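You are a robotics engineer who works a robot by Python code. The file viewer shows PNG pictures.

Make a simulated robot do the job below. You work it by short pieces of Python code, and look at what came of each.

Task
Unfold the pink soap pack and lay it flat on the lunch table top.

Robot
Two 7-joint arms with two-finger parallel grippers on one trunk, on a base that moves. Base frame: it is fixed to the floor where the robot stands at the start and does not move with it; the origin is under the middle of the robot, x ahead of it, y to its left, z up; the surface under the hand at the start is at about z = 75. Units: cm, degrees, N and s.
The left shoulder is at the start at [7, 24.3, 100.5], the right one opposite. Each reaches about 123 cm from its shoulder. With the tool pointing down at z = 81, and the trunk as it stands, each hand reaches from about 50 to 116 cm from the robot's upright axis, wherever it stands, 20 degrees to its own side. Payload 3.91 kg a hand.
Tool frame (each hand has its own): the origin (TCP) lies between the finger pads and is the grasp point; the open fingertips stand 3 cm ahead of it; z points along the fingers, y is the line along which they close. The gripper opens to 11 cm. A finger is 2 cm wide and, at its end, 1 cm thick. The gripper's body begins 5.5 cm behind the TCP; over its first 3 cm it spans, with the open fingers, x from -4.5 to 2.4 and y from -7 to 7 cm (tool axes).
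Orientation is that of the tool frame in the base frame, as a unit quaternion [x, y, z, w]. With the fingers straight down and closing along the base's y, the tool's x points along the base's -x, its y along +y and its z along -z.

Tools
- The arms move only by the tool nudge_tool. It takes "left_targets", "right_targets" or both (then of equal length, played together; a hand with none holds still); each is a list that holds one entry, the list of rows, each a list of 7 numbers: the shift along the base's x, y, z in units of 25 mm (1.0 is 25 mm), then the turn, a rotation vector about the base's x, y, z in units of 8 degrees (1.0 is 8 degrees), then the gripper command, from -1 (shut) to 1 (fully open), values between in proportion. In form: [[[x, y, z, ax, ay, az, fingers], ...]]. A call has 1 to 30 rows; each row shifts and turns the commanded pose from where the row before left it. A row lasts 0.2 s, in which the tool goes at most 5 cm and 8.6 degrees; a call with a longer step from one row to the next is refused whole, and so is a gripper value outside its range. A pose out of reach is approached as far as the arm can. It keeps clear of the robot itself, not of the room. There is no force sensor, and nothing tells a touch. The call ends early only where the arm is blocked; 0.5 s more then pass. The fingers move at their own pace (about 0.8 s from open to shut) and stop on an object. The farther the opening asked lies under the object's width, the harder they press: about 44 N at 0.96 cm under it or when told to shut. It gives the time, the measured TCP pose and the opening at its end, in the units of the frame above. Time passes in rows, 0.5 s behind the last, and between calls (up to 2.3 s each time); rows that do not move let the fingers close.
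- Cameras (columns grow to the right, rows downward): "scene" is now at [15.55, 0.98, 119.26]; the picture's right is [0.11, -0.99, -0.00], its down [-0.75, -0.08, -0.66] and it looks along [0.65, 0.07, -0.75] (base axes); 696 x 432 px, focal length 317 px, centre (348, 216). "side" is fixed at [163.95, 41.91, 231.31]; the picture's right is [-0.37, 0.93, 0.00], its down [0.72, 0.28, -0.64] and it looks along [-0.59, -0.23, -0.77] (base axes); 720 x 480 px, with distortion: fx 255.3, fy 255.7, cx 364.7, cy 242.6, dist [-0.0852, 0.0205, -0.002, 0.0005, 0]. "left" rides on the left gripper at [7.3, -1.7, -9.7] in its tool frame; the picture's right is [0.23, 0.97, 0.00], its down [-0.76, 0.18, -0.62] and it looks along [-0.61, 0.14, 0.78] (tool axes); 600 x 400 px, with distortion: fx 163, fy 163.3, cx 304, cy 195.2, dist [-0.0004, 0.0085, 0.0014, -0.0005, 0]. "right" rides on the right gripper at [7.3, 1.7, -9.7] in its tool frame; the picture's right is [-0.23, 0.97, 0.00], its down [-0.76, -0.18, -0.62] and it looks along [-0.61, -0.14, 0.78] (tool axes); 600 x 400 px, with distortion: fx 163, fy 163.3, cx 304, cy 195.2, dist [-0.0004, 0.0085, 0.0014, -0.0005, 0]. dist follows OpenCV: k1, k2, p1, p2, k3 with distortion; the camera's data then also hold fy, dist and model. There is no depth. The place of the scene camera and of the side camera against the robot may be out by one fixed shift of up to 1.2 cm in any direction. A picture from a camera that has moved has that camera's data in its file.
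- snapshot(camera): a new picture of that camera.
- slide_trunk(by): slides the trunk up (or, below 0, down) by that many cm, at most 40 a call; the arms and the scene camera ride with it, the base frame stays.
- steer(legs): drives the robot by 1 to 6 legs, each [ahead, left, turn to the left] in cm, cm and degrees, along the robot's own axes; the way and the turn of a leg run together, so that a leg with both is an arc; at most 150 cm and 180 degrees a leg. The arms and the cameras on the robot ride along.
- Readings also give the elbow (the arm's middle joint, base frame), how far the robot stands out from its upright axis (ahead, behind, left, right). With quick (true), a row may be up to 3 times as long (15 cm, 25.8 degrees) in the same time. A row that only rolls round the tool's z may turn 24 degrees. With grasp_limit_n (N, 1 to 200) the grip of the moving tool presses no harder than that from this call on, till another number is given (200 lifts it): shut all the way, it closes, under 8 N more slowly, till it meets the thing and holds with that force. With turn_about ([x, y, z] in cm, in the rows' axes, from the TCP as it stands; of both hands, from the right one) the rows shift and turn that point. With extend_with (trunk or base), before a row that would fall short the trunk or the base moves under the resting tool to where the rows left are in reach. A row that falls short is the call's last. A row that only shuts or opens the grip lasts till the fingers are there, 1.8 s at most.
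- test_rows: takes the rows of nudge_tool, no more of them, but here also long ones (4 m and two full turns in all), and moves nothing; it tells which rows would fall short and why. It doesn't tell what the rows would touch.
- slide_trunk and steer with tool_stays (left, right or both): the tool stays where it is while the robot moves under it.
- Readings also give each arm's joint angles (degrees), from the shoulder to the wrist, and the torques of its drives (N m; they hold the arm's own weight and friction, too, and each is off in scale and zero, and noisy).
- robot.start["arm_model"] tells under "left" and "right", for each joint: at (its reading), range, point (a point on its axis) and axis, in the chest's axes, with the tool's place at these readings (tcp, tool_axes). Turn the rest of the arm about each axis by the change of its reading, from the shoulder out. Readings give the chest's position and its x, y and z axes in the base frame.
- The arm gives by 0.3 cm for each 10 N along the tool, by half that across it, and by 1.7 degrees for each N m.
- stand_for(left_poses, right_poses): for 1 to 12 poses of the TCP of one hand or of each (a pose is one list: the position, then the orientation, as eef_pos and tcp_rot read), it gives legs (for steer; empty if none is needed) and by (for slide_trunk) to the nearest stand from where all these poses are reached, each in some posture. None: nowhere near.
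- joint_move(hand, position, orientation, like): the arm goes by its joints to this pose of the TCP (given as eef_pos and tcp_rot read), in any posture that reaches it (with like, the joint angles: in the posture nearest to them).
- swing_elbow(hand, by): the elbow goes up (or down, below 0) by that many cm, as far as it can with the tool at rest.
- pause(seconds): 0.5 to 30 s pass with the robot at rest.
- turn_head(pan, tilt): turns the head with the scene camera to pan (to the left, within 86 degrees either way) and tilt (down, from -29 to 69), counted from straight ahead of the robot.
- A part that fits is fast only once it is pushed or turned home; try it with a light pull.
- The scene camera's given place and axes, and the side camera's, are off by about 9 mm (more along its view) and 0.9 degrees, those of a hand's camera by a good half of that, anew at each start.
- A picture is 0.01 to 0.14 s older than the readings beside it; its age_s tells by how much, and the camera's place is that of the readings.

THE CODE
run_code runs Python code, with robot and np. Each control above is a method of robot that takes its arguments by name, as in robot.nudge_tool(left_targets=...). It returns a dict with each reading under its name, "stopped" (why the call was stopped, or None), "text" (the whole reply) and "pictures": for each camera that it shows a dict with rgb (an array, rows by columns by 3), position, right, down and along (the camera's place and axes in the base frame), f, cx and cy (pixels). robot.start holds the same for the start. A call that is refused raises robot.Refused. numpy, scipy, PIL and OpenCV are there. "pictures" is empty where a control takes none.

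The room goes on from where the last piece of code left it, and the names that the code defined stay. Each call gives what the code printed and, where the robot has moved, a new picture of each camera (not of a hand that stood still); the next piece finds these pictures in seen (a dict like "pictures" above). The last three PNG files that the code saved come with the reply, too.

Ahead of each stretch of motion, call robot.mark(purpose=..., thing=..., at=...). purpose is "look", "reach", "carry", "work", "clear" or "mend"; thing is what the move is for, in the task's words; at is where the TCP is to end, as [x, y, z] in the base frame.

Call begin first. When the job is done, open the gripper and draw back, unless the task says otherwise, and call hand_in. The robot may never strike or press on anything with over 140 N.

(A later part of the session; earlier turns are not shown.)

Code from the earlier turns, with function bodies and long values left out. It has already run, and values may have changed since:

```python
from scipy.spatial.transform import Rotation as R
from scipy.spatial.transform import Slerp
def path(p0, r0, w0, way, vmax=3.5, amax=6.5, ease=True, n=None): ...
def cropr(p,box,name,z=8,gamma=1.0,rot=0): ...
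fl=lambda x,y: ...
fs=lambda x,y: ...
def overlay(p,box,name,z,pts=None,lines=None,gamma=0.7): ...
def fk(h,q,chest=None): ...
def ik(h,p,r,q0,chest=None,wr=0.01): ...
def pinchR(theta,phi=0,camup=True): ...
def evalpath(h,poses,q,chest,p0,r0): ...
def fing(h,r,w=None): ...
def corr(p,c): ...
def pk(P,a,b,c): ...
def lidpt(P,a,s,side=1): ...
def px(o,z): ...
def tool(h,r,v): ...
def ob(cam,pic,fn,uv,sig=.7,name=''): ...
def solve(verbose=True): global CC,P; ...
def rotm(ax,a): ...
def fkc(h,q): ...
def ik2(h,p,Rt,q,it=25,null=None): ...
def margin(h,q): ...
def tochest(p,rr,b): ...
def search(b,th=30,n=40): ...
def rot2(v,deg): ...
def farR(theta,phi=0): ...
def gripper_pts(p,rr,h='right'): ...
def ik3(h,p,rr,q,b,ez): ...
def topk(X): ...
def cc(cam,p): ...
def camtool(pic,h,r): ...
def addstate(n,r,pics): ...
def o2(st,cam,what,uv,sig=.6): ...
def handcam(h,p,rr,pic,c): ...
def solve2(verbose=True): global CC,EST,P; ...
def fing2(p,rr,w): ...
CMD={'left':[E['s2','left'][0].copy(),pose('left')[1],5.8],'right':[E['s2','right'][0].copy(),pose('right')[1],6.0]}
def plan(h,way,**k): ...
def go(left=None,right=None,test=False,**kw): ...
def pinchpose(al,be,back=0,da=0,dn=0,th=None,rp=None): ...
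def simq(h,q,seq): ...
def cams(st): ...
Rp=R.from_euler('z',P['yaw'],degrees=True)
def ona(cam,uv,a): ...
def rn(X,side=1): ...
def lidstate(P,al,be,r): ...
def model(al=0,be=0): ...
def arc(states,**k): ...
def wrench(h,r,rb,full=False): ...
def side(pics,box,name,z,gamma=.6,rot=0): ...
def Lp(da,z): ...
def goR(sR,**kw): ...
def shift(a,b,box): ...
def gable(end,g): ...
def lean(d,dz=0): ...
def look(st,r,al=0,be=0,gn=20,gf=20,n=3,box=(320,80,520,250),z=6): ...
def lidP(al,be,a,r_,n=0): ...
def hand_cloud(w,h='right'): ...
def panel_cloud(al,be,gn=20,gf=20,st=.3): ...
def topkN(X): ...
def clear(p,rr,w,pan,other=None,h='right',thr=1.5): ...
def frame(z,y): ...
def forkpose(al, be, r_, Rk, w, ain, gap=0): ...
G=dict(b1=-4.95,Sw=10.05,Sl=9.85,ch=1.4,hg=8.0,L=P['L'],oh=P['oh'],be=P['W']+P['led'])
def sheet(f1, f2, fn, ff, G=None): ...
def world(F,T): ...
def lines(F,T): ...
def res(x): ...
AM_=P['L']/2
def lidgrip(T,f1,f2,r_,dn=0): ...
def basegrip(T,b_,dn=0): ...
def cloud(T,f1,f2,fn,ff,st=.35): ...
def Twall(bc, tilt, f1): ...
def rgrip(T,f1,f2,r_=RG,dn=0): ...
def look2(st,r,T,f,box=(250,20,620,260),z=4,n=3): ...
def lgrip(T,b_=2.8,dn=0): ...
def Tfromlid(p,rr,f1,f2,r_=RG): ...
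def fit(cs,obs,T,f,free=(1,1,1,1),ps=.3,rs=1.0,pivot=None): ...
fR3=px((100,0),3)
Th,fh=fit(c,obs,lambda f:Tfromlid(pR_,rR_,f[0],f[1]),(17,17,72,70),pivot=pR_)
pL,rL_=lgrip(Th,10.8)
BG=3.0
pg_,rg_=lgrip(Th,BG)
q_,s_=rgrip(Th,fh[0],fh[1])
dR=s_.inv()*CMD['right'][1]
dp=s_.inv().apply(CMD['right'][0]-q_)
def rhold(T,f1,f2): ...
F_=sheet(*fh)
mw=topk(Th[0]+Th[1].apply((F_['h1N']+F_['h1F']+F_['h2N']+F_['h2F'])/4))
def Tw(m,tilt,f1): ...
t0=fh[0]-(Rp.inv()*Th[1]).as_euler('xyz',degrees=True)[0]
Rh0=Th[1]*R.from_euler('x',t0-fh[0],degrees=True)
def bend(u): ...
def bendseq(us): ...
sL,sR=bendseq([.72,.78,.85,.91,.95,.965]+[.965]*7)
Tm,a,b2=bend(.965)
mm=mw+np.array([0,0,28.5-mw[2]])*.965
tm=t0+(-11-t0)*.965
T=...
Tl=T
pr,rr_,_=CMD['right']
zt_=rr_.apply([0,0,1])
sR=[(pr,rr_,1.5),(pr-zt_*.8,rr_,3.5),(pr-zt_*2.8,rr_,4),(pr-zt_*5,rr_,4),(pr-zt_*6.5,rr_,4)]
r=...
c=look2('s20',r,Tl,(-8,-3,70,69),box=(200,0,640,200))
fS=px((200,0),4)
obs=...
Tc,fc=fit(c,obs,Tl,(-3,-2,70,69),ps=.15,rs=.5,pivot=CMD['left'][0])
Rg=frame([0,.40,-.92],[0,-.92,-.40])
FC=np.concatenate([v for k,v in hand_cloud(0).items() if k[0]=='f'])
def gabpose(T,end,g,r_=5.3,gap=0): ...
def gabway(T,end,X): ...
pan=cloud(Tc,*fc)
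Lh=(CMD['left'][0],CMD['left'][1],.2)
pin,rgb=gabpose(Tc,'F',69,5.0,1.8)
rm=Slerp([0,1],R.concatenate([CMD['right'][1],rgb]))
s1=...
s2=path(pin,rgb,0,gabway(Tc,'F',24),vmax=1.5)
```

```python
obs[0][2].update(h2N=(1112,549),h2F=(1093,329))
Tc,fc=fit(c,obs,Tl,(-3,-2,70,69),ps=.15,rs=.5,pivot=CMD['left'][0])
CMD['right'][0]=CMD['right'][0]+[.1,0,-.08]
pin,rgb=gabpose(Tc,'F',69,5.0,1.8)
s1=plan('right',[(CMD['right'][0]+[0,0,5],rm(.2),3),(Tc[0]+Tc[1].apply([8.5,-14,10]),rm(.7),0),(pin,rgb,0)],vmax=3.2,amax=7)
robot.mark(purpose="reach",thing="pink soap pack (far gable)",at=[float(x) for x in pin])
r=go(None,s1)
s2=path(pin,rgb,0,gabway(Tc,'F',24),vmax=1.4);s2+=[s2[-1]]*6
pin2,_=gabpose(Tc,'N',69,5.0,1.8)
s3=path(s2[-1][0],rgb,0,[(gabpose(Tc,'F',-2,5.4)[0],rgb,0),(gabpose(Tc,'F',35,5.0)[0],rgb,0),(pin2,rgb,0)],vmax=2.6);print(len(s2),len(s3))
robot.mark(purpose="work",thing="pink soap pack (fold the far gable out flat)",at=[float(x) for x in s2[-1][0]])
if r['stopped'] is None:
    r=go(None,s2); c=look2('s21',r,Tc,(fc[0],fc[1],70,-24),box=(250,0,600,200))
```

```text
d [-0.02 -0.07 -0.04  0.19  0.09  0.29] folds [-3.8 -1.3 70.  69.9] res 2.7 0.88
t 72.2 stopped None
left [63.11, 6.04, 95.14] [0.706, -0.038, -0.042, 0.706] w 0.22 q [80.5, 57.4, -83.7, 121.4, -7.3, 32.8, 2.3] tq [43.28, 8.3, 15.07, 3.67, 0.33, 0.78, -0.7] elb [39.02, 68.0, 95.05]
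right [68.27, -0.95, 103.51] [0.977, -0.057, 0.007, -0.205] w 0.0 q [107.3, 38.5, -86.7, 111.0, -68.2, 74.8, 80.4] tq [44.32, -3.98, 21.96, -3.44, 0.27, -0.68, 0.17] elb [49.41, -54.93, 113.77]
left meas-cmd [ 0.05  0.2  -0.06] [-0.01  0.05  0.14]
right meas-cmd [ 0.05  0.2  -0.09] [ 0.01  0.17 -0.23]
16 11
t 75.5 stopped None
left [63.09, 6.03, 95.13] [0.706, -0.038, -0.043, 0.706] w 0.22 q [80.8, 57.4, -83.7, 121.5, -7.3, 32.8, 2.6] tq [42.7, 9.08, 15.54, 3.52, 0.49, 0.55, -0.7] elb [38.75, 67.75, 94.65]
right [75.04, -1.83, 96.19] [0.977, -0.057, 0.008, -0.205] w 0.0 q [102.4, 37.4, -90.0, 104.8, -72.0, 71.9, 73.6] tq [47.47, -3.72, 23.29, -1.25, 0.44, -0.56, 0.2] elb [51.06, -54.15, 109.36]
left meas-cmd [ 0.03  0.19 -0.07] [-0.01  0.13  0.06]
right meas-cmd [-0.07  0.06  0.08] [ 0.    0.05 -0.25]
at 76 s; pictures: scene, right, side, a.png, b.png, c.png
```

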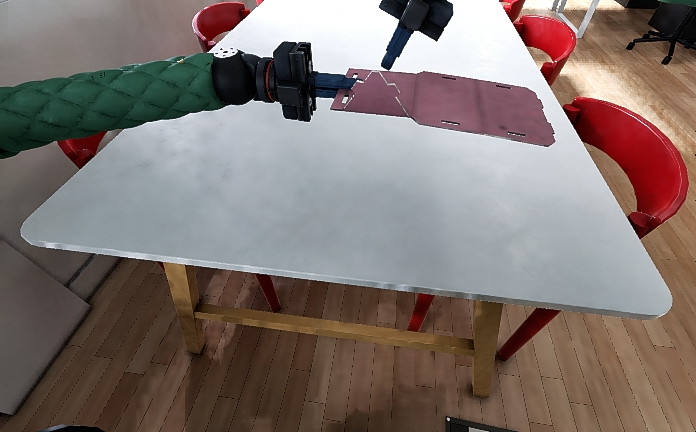

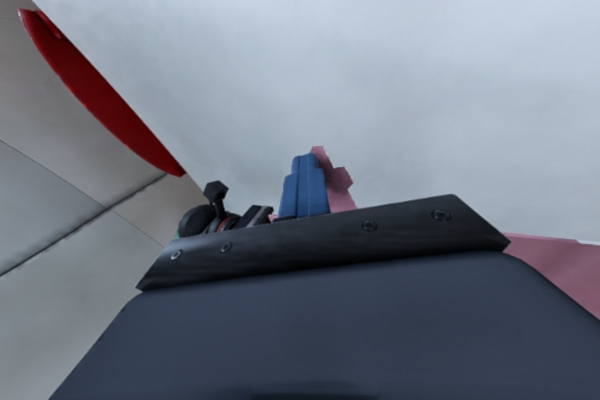

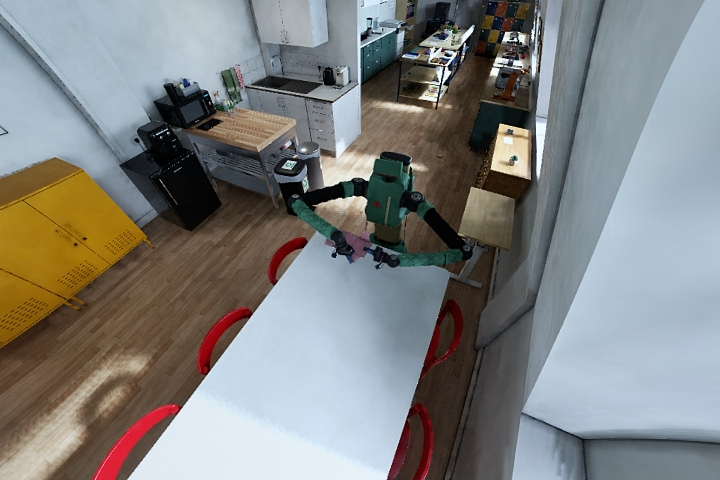

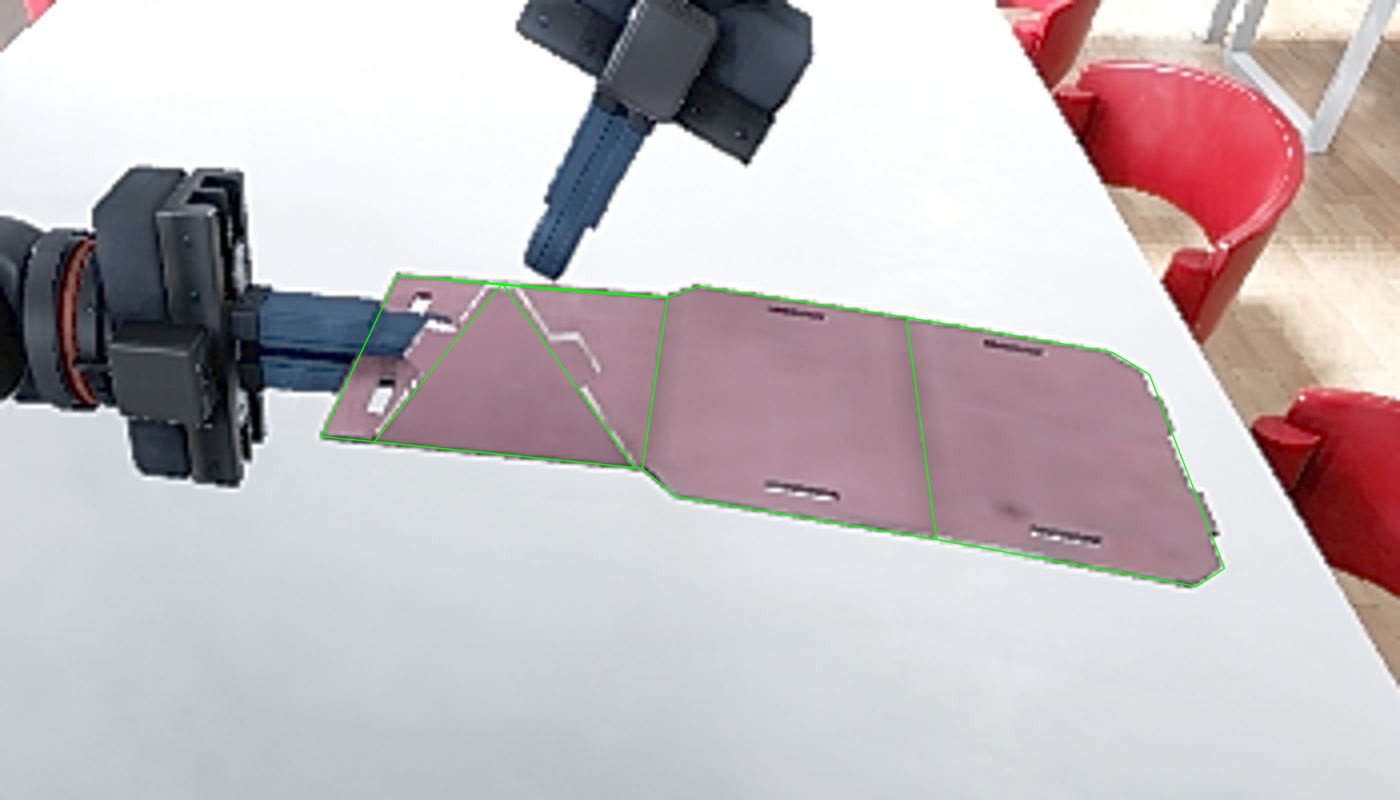

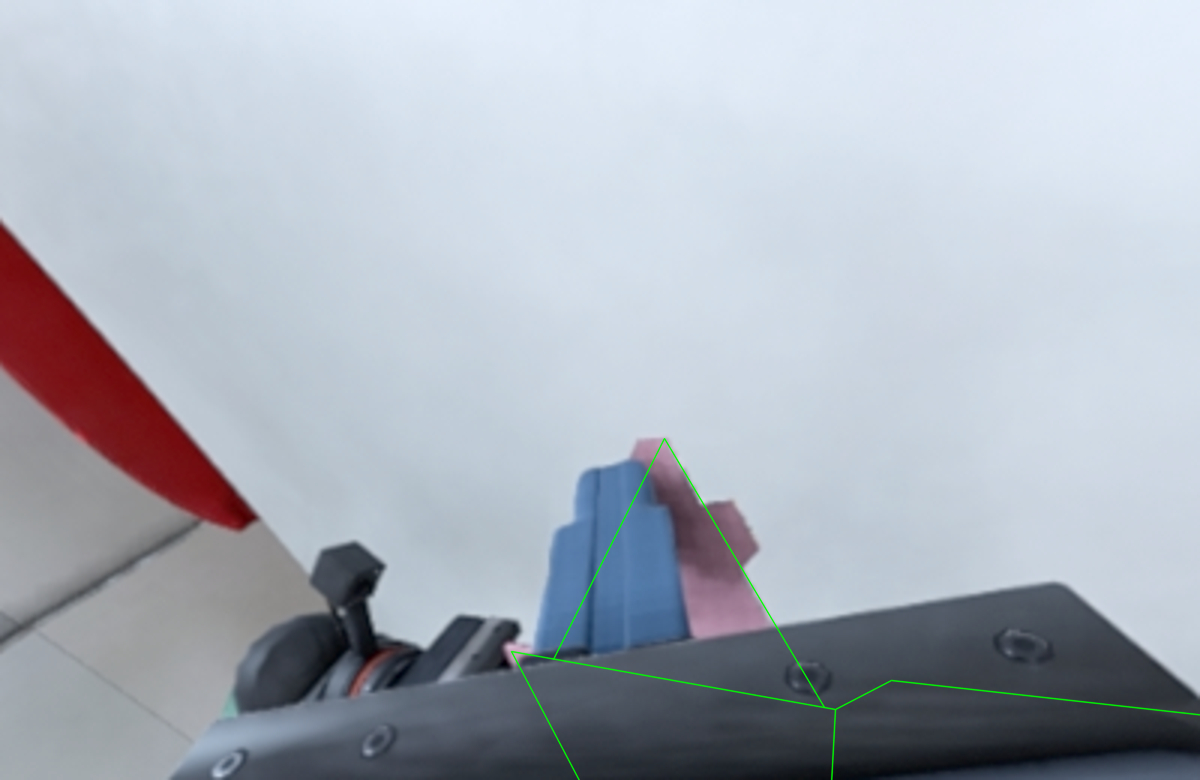

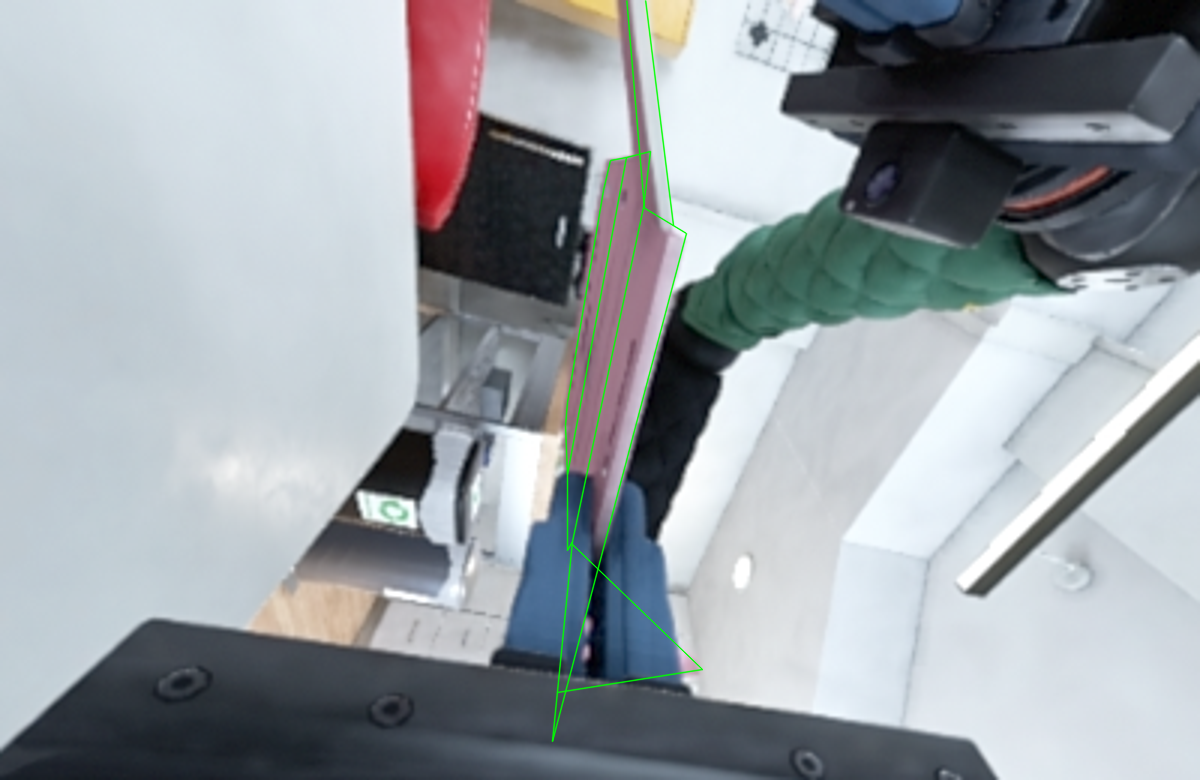

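```python
robot.mark(purpose="reach",thing="pink soap pack (near gable)",at=[float(x) for x in pin2])
r=go(None,s3); c=look2('s22',r,Tc,(fc[0],fc[1],70,0),box=(250,0,600,200))
```

```text
t 78.6 stopped None
left [63.09, 6.03, 95.15] [0.706, -0.038, -0.042, 0.706] w 0.22 q [80.1, 57.4, -83.7, 121.3, -7.4, 32.8, 1.9] tq [42.76, 8.51, 15.31, 3.07, 0.42, 0.94, -0.68] elb [38.7, 67.7, 95.31]
right [56.45, 0.4, 103.69] [0.977, -0.057, 0.008, -0.205] w 0.0 q [110.3, 40.4, -85.9, 124.7, -68.4, 71.4, 92.6] tq [39.52, -5.0, 20.8, -5.01, 0.19, -0.6, 0.15] elb [47.72, -56.72, 115.74]
left meas-cmd [ 0.03  0.19 -0.05] [-0.01  0.05  0.14]
right meas-cmd [-0.14  0.25  0.01] [ 0.    0.05 -0.25]
at 79 s; pictures: scene, right, side, a.png, b.png, c.png
```

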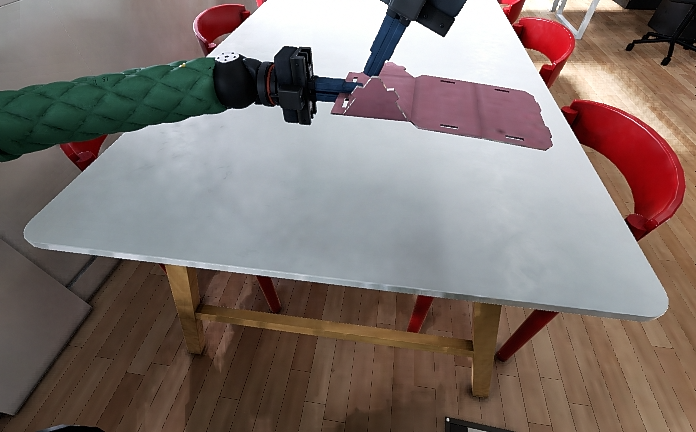

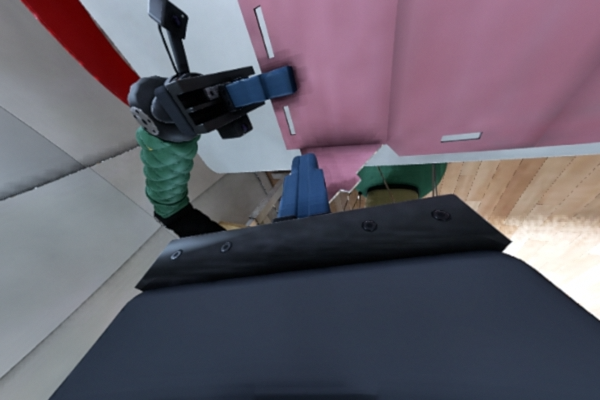

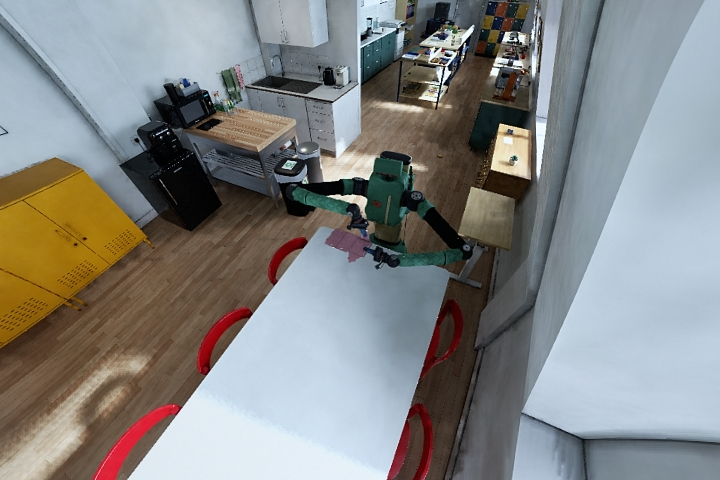

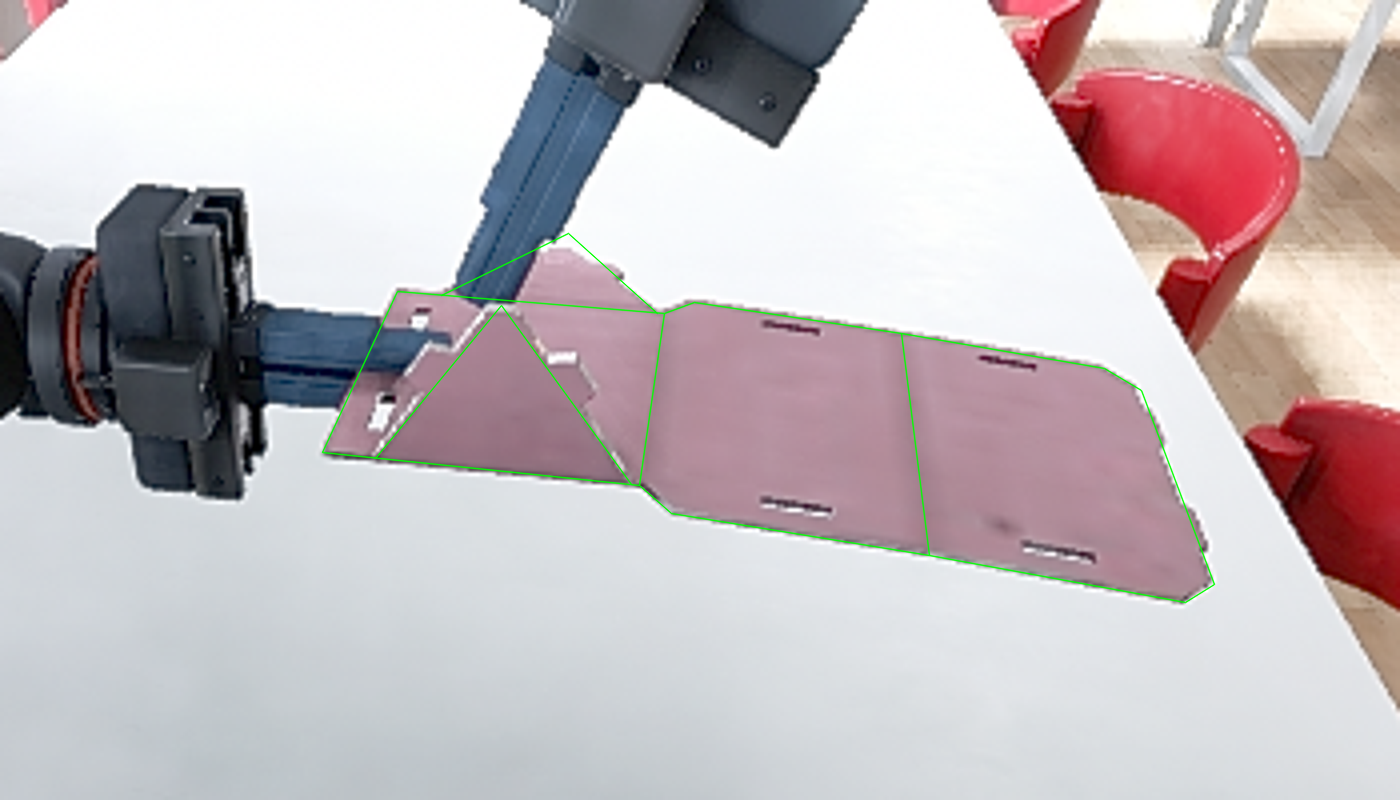

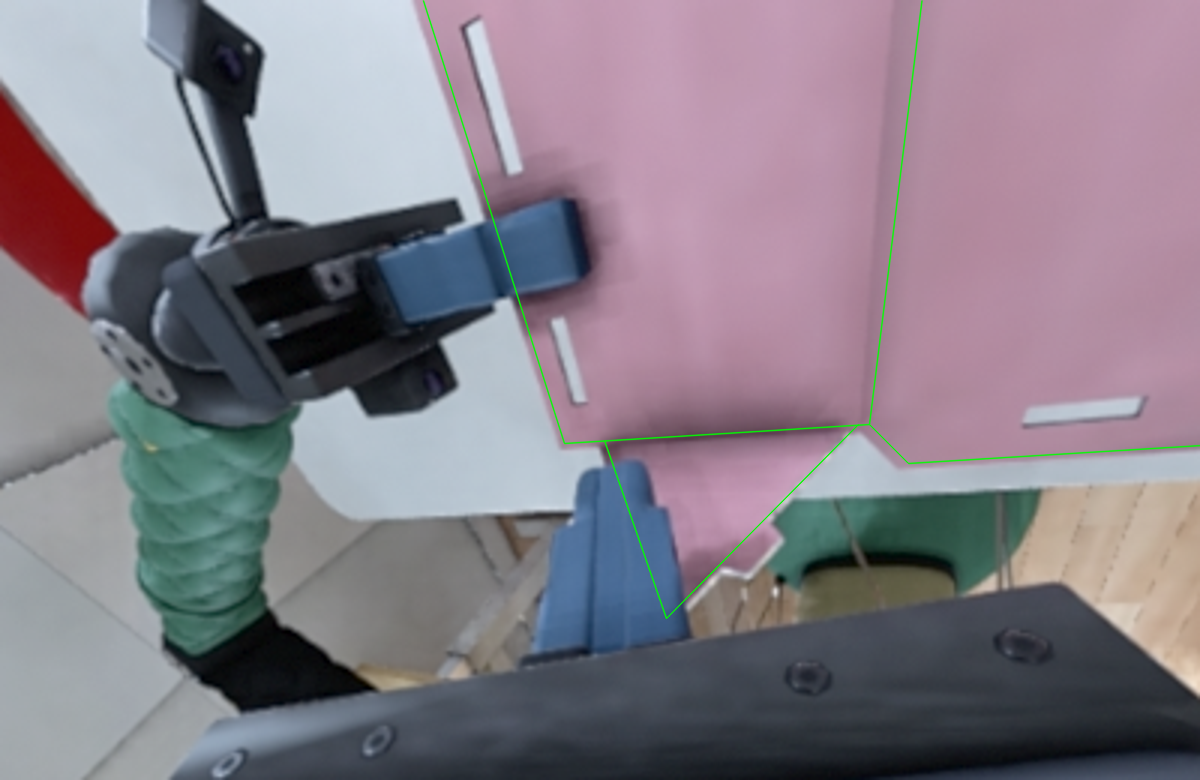

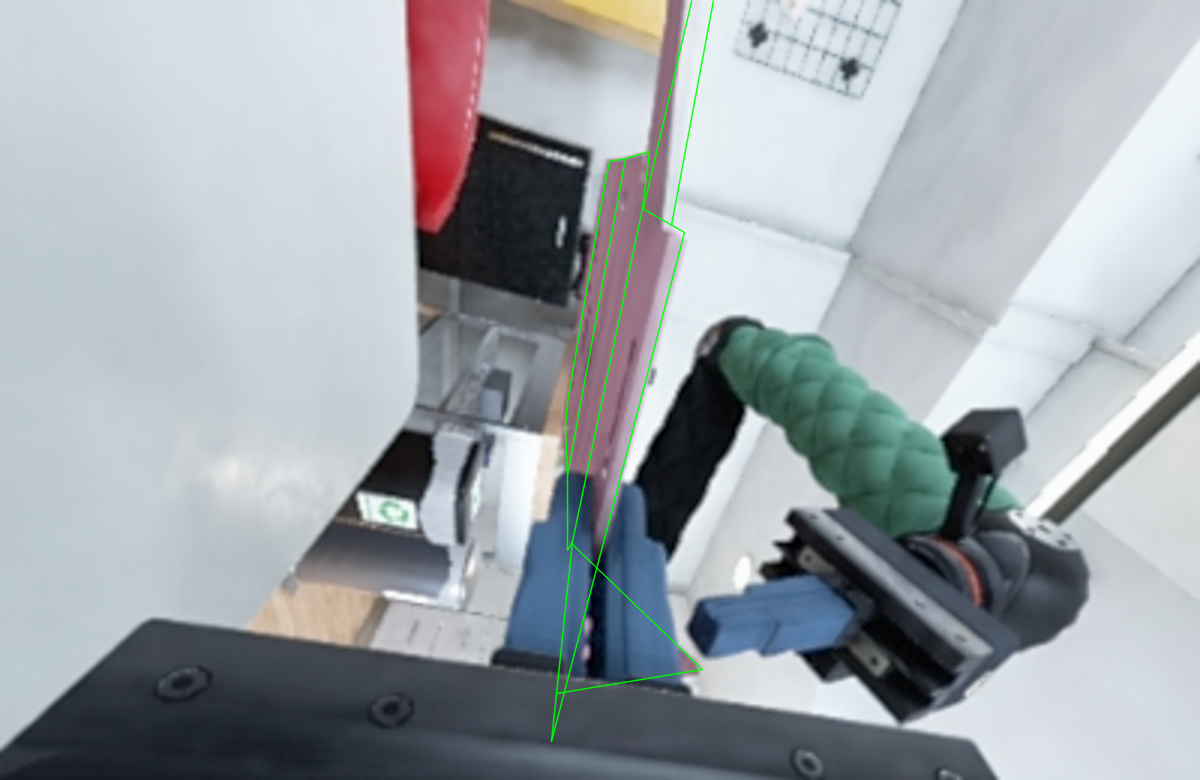

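```python
s2=path(pin2,rgb,0,gabway(Tc,'N',22.5),vmax=1.4);s2+=[s2[-1]]*8
s2+=path(s2[-1][0],rgb,0,[(gabpose(Tc,'N',0,5.4)[0]+[0,0,.5],rgb,0)],n=3)
robot.mark(purpose="work",thing="pink soap pack (fold the near gable out flat)",at=[float(x) for x in s2[-4][0]])
r=go(None,s2)
pz=CMD['right'][0]
s3=plan('right',[(pz+[1,-4,5],rgb,1.5),(pz+[5,-16,7],rgb,4)],vmax=3.2)
robot.mark(purpose="clear",thing="pink soap pack",at=[float(x) for x in s3[-1][0]])
r=go(None,s3); c=look2('s23',r,Tc,(fc[0],fc[1],0,-4),box=(250,0,600,200))
```

```text
t 83.2 stopped None
left [63.09, 6.03, 95.14] [0.706, -0.038, -0.042, 0.706] w 0.22 q [80.0, 57.4, -83.7, 121.3, -7.4, 32.9, 1.9] tq [43.13, 8.54, 15.35, 3.38, 0.41, 0.85, -0.66] elb [38.79, 67.81, 95.25]
right [50.01, 0.96, 98.96] [0.977, -0.058, 0.007, -0.205] w 0.0 q [109.1, 40.7, -87.3, 133.7, -73.4, 67.5, 100.9] tq [37.84, -4.81, 19.45, -4.82, 0.17, -0.56, 0.2] elb [47.81, -56.68, 115.08]
left meas-cmd [ 0.03  0.19 -0.06] [-0.01  0.05  0.14]
right meas-cmd [-0.18  0.09 -0.03] [ 0.01  0.19 -0.34]
t 85.5 stopped None
left [63.0, 5.79, 95.22] [0.707, -0.038, -0.042, 0.705] w 0.22 q [80.0, 57.4, -83.7, 121.2, -7.4, 32.9, 1.9] tq [43.63, 9.1, 15.41, 4.17, 0.52, 0.75, -0.65] elb [39.07, 67.9, 95.39]
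right [55.03, -15.06, 105.89] [0.977, -0.056, 0.007, -0.206] w 4.02 q [110.4, 58.3, -82.9, 128.7, -61.8, 78.4, 80.2] tq [30.23, -8.28, 21.34, -5.04, 0.14, -0.43, 0.27] elb [36.15, -68.25, 111.9]
left meas-cmd [-0.06 -0.05  0.02] [0.15 0.04 0.14]
right meas-cmd [-0.16  0.07 -0.1 ] [ 0.12  0.14 -0.11]
at 86 s; pictures: scene, right, side, a.png, b.png, c.png
```

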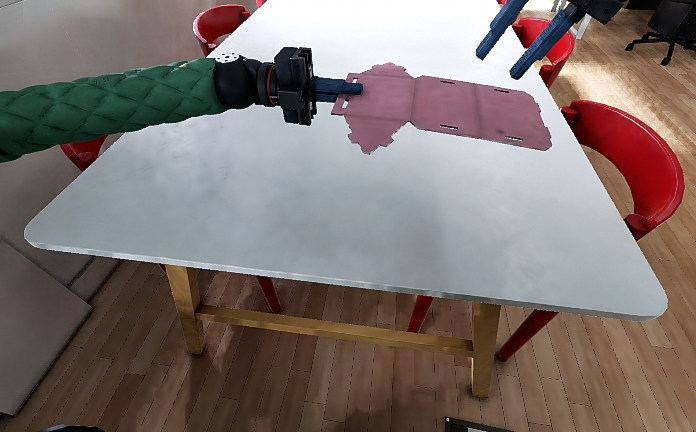

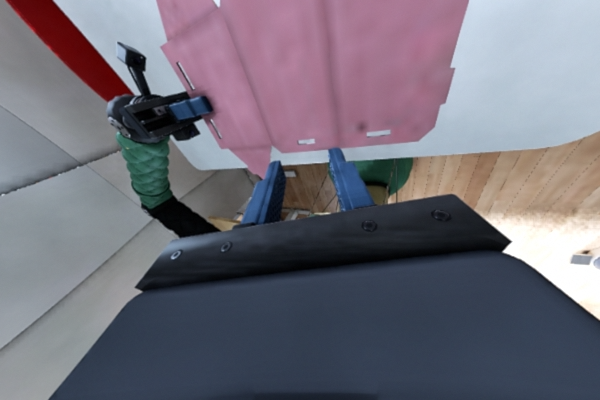

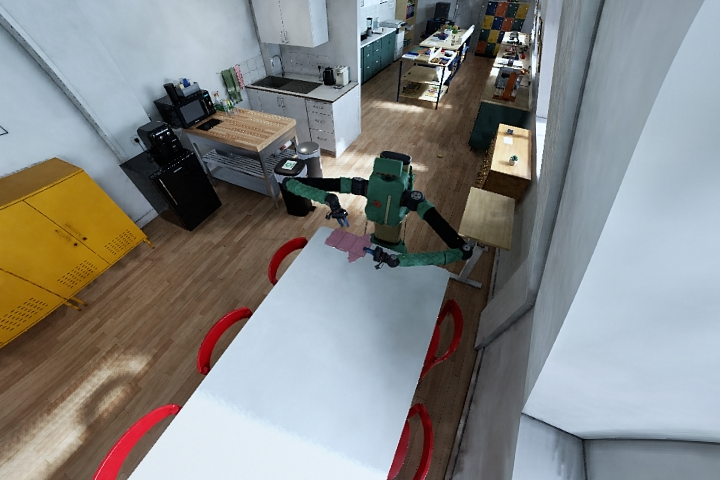

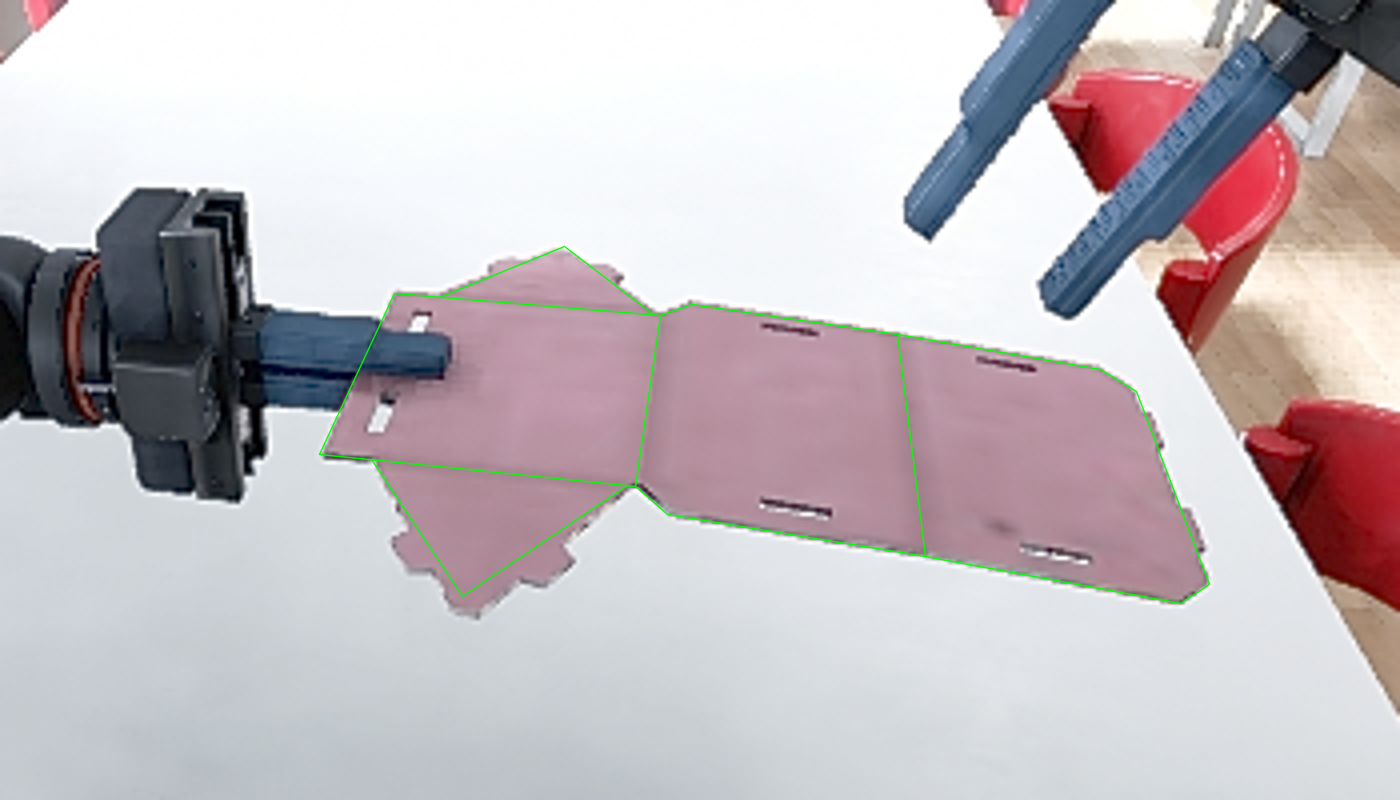

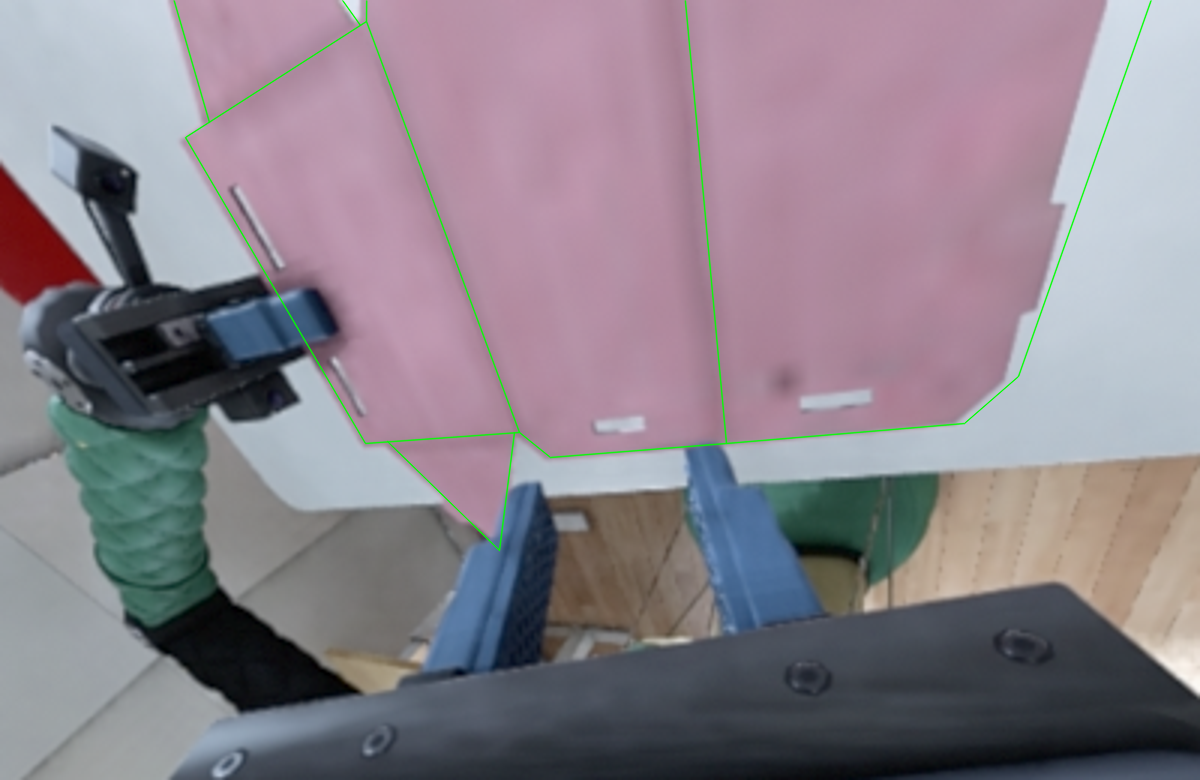

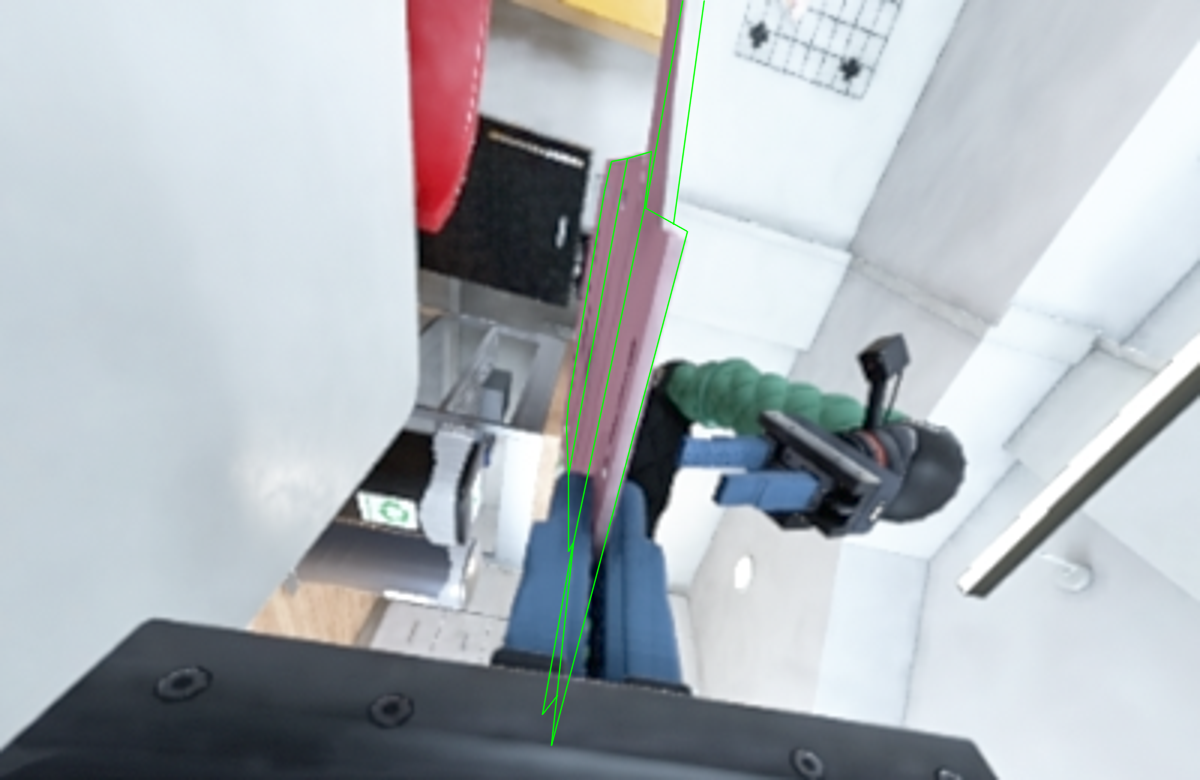

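```python
r23=r
def Ltip(a,b_,c_,tilt,w):
    # pose from the lower pad's tip point
    rr=Rp*R.from_euler('x',tilt,degrees=True)*frame([0,-1,0],[0,0,1]);return pk(P,a,b_,c_)-rr.apply([0,-w/2,3]),rr,w
print(topk(CMD['left'][0]+CMD['left'][1].apply([0,0,3])),np.degrees((Ltip(0,0,0,0,0)[1]*CMD['left'][1].inv()).as_rotvec()))
A1=8.5;B1=5.2
sD=plan('left',[Ltip(A1-.5,B1,10,9,0),Ltip(A1,B1,7.2,10,0)],vmax=2.2)
sD+=path(*sD[-1],[Ltip(A1,B1,6.0,10,0)],n=3)
sO=path(*sD[-1],[Ltip(A1,B1,5.5,11,1.5),Ltip(A1,B1+.3,3.6,19,3.3),Ltip(A1,B1+.9,1.9,29,4.6),Ltip(A1,B1+1.8,1.25,35,5),Ltip(A1,B1+5,1.25,35,5),Ltip(A1,B1+8.5,3.5,36,5.5),Ltip(A1,B1+16,12,40,8)],vmax=1.3,amax=4.5)
print(len(sD),len(sO))
print([min([v for k,v in clear(p,rr,w,{},h='left',thr=30).items()]) for p,rr,w in sD+sO])
print(simq('left',r['left_joint angles'],sD),simq('left',r['left_joint angles'],sD+sO[:10]))
go(sD,None,test=True)
```

```text
[ 7.13807455  5.36765906 20.26235545] [-0.0301859  -0.27508417  0.73211313]
10 25
[13.5, 11.9, 10.1, 8.2, 6.4, 4.8, 3.4, 3.0, 2.5, 2.2, 2.6, 2.7, 2.7, 2.2, 1.6, 1.1, 0.7, 0.4, 0.4, 0.4, 0.8, 1.5, 2.2, 2.9, 3.8, 4.7, 5.6, 6.4, 7.2, 7.9, 8.6, 9.3, 10.0, 10.6, 11.2]
(array([ 77.,  55., -93., 116., -17.,  33.,  -1.]), array([40.4, 66.1, 93.2])) (array([ 102.,   52., -117.,  118.,  -37.,   32.,   22.]), array([ 42.5,  64.5, 107. ]))
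10 every row is in reach
at 86 s; pictures: scene, side
```

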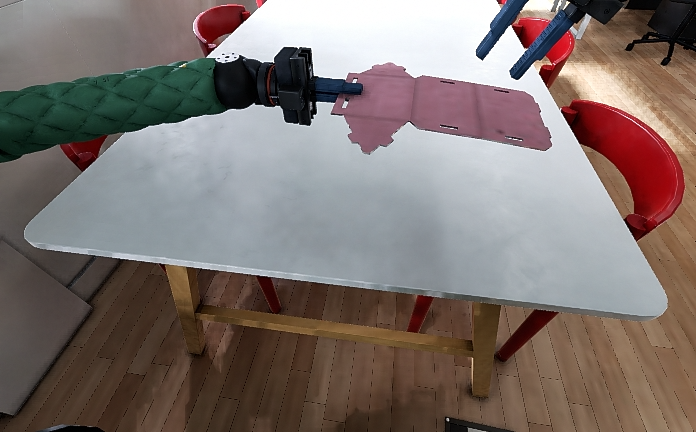

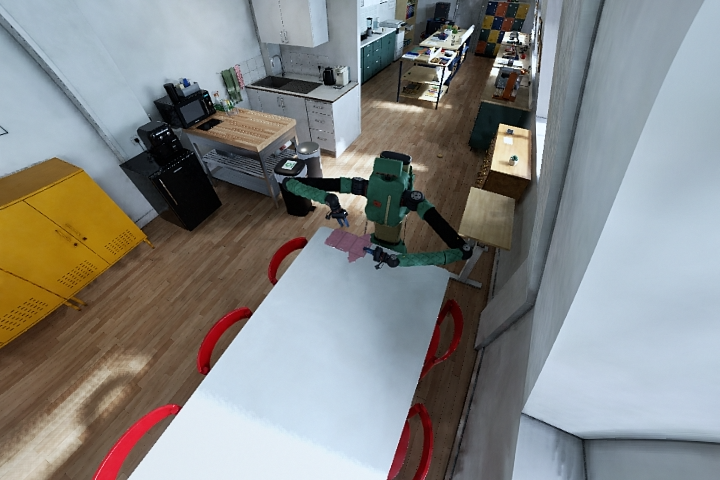

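```python
robot.mark(purpose="carry",thing="pink soap pack (lay it flat on the lunch table top)",at=[float(x) for x in sD[-1][0]])
r=go(sD,None)
sO=[(sD[-1][0],sD[-1][1],1.0)]
sO+=path(*sO[-1],[Ltip(A1,B1,5.0,11,2.0),Ltip(A1,B1+.3,3.5,19,3.4),Ltip(A1,B1+.9,1.9,29,4.6),Ltip(A1,B1+1.8,1.25,35,5),Ltip(A1,B1+6.5,1.3,35,5)],vmax=1.1,amax=4.5)
robot.mark(purpose="clear",thing="pink soap pack",at=[float(x) for x in sO[-1][0]])
if r['stopped'] is None: r=go(sO,None)
Tf=(pk(P,A1-AM_,B1-BG+.3,.13),Rp)
c=look2('s24',r,Tf,(0,0,0,0),box=(230,110,560,270),z=5)
```

```text
t 88.4 stopped None
left [64.44, 5.54, 81.53] [0.764, -0.04, -0.033, 0.643] w 0.22 q [78.1, 55.2, -93.1, 117.3, -17.4, 32.4, -0.5] tq [44.71, 8.81, 14.97, 6.47, 0.48, 0.79, -0.65] elb [40.33, 66.63, 93.31]
right [55.02, -15.06, 105.89] [0.977, -0.056, 0.007, -0.206] w 4.02 q [110.6, 58.3, -83.2, 128.8, -61.8, 78.2, 80.1] tq [33.1, -9.47, 19.05, -4.44, 0.24, -0.7, 0.22] elb [36.54, -68.26, 112.03]
left meas-cmd [0.08 0.05 0.07] [-0.17 -0.04 -0.05]
right meas-cmd [-0.17  0.07 -0.1 ] [ 0.12  0.14 -0.11]
t 91.8 stopped None
left [64.84, 10.1, 79.97] [0.886, -0.044, -0.024, 0.46] w 5.03 q [102.9, 54.4, -116.4, 118.9, -38.9, 33.9, 22.5] tq [44.45, -1.46, 14.79, 1.01, 0.39, 0.54, -0.72] elb [40.58, 66.29, 106.8]
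right [55.02, -15.04, 105.9] [0.977, -0.056, 0.007, -0.206] w 4.02 q [110.6, 58.3, -83.2, 128.8, -61.8, 78.2, 80.1] tq [32.17, -9.23, 19.12, -5.02, 0.21, -0.63, 0.21] elb [36.54, -68.26, 112.03]
left meas-cmd [ 0.01  0.06 -0.03] [0.13 0.1  0.15]
right meas-cmd [-0.17  0.09 -0.09] [ 0.12  0.14 -0.11]
at 92 s; pictures: scene, left, side, a.png, b.png, c.png
```

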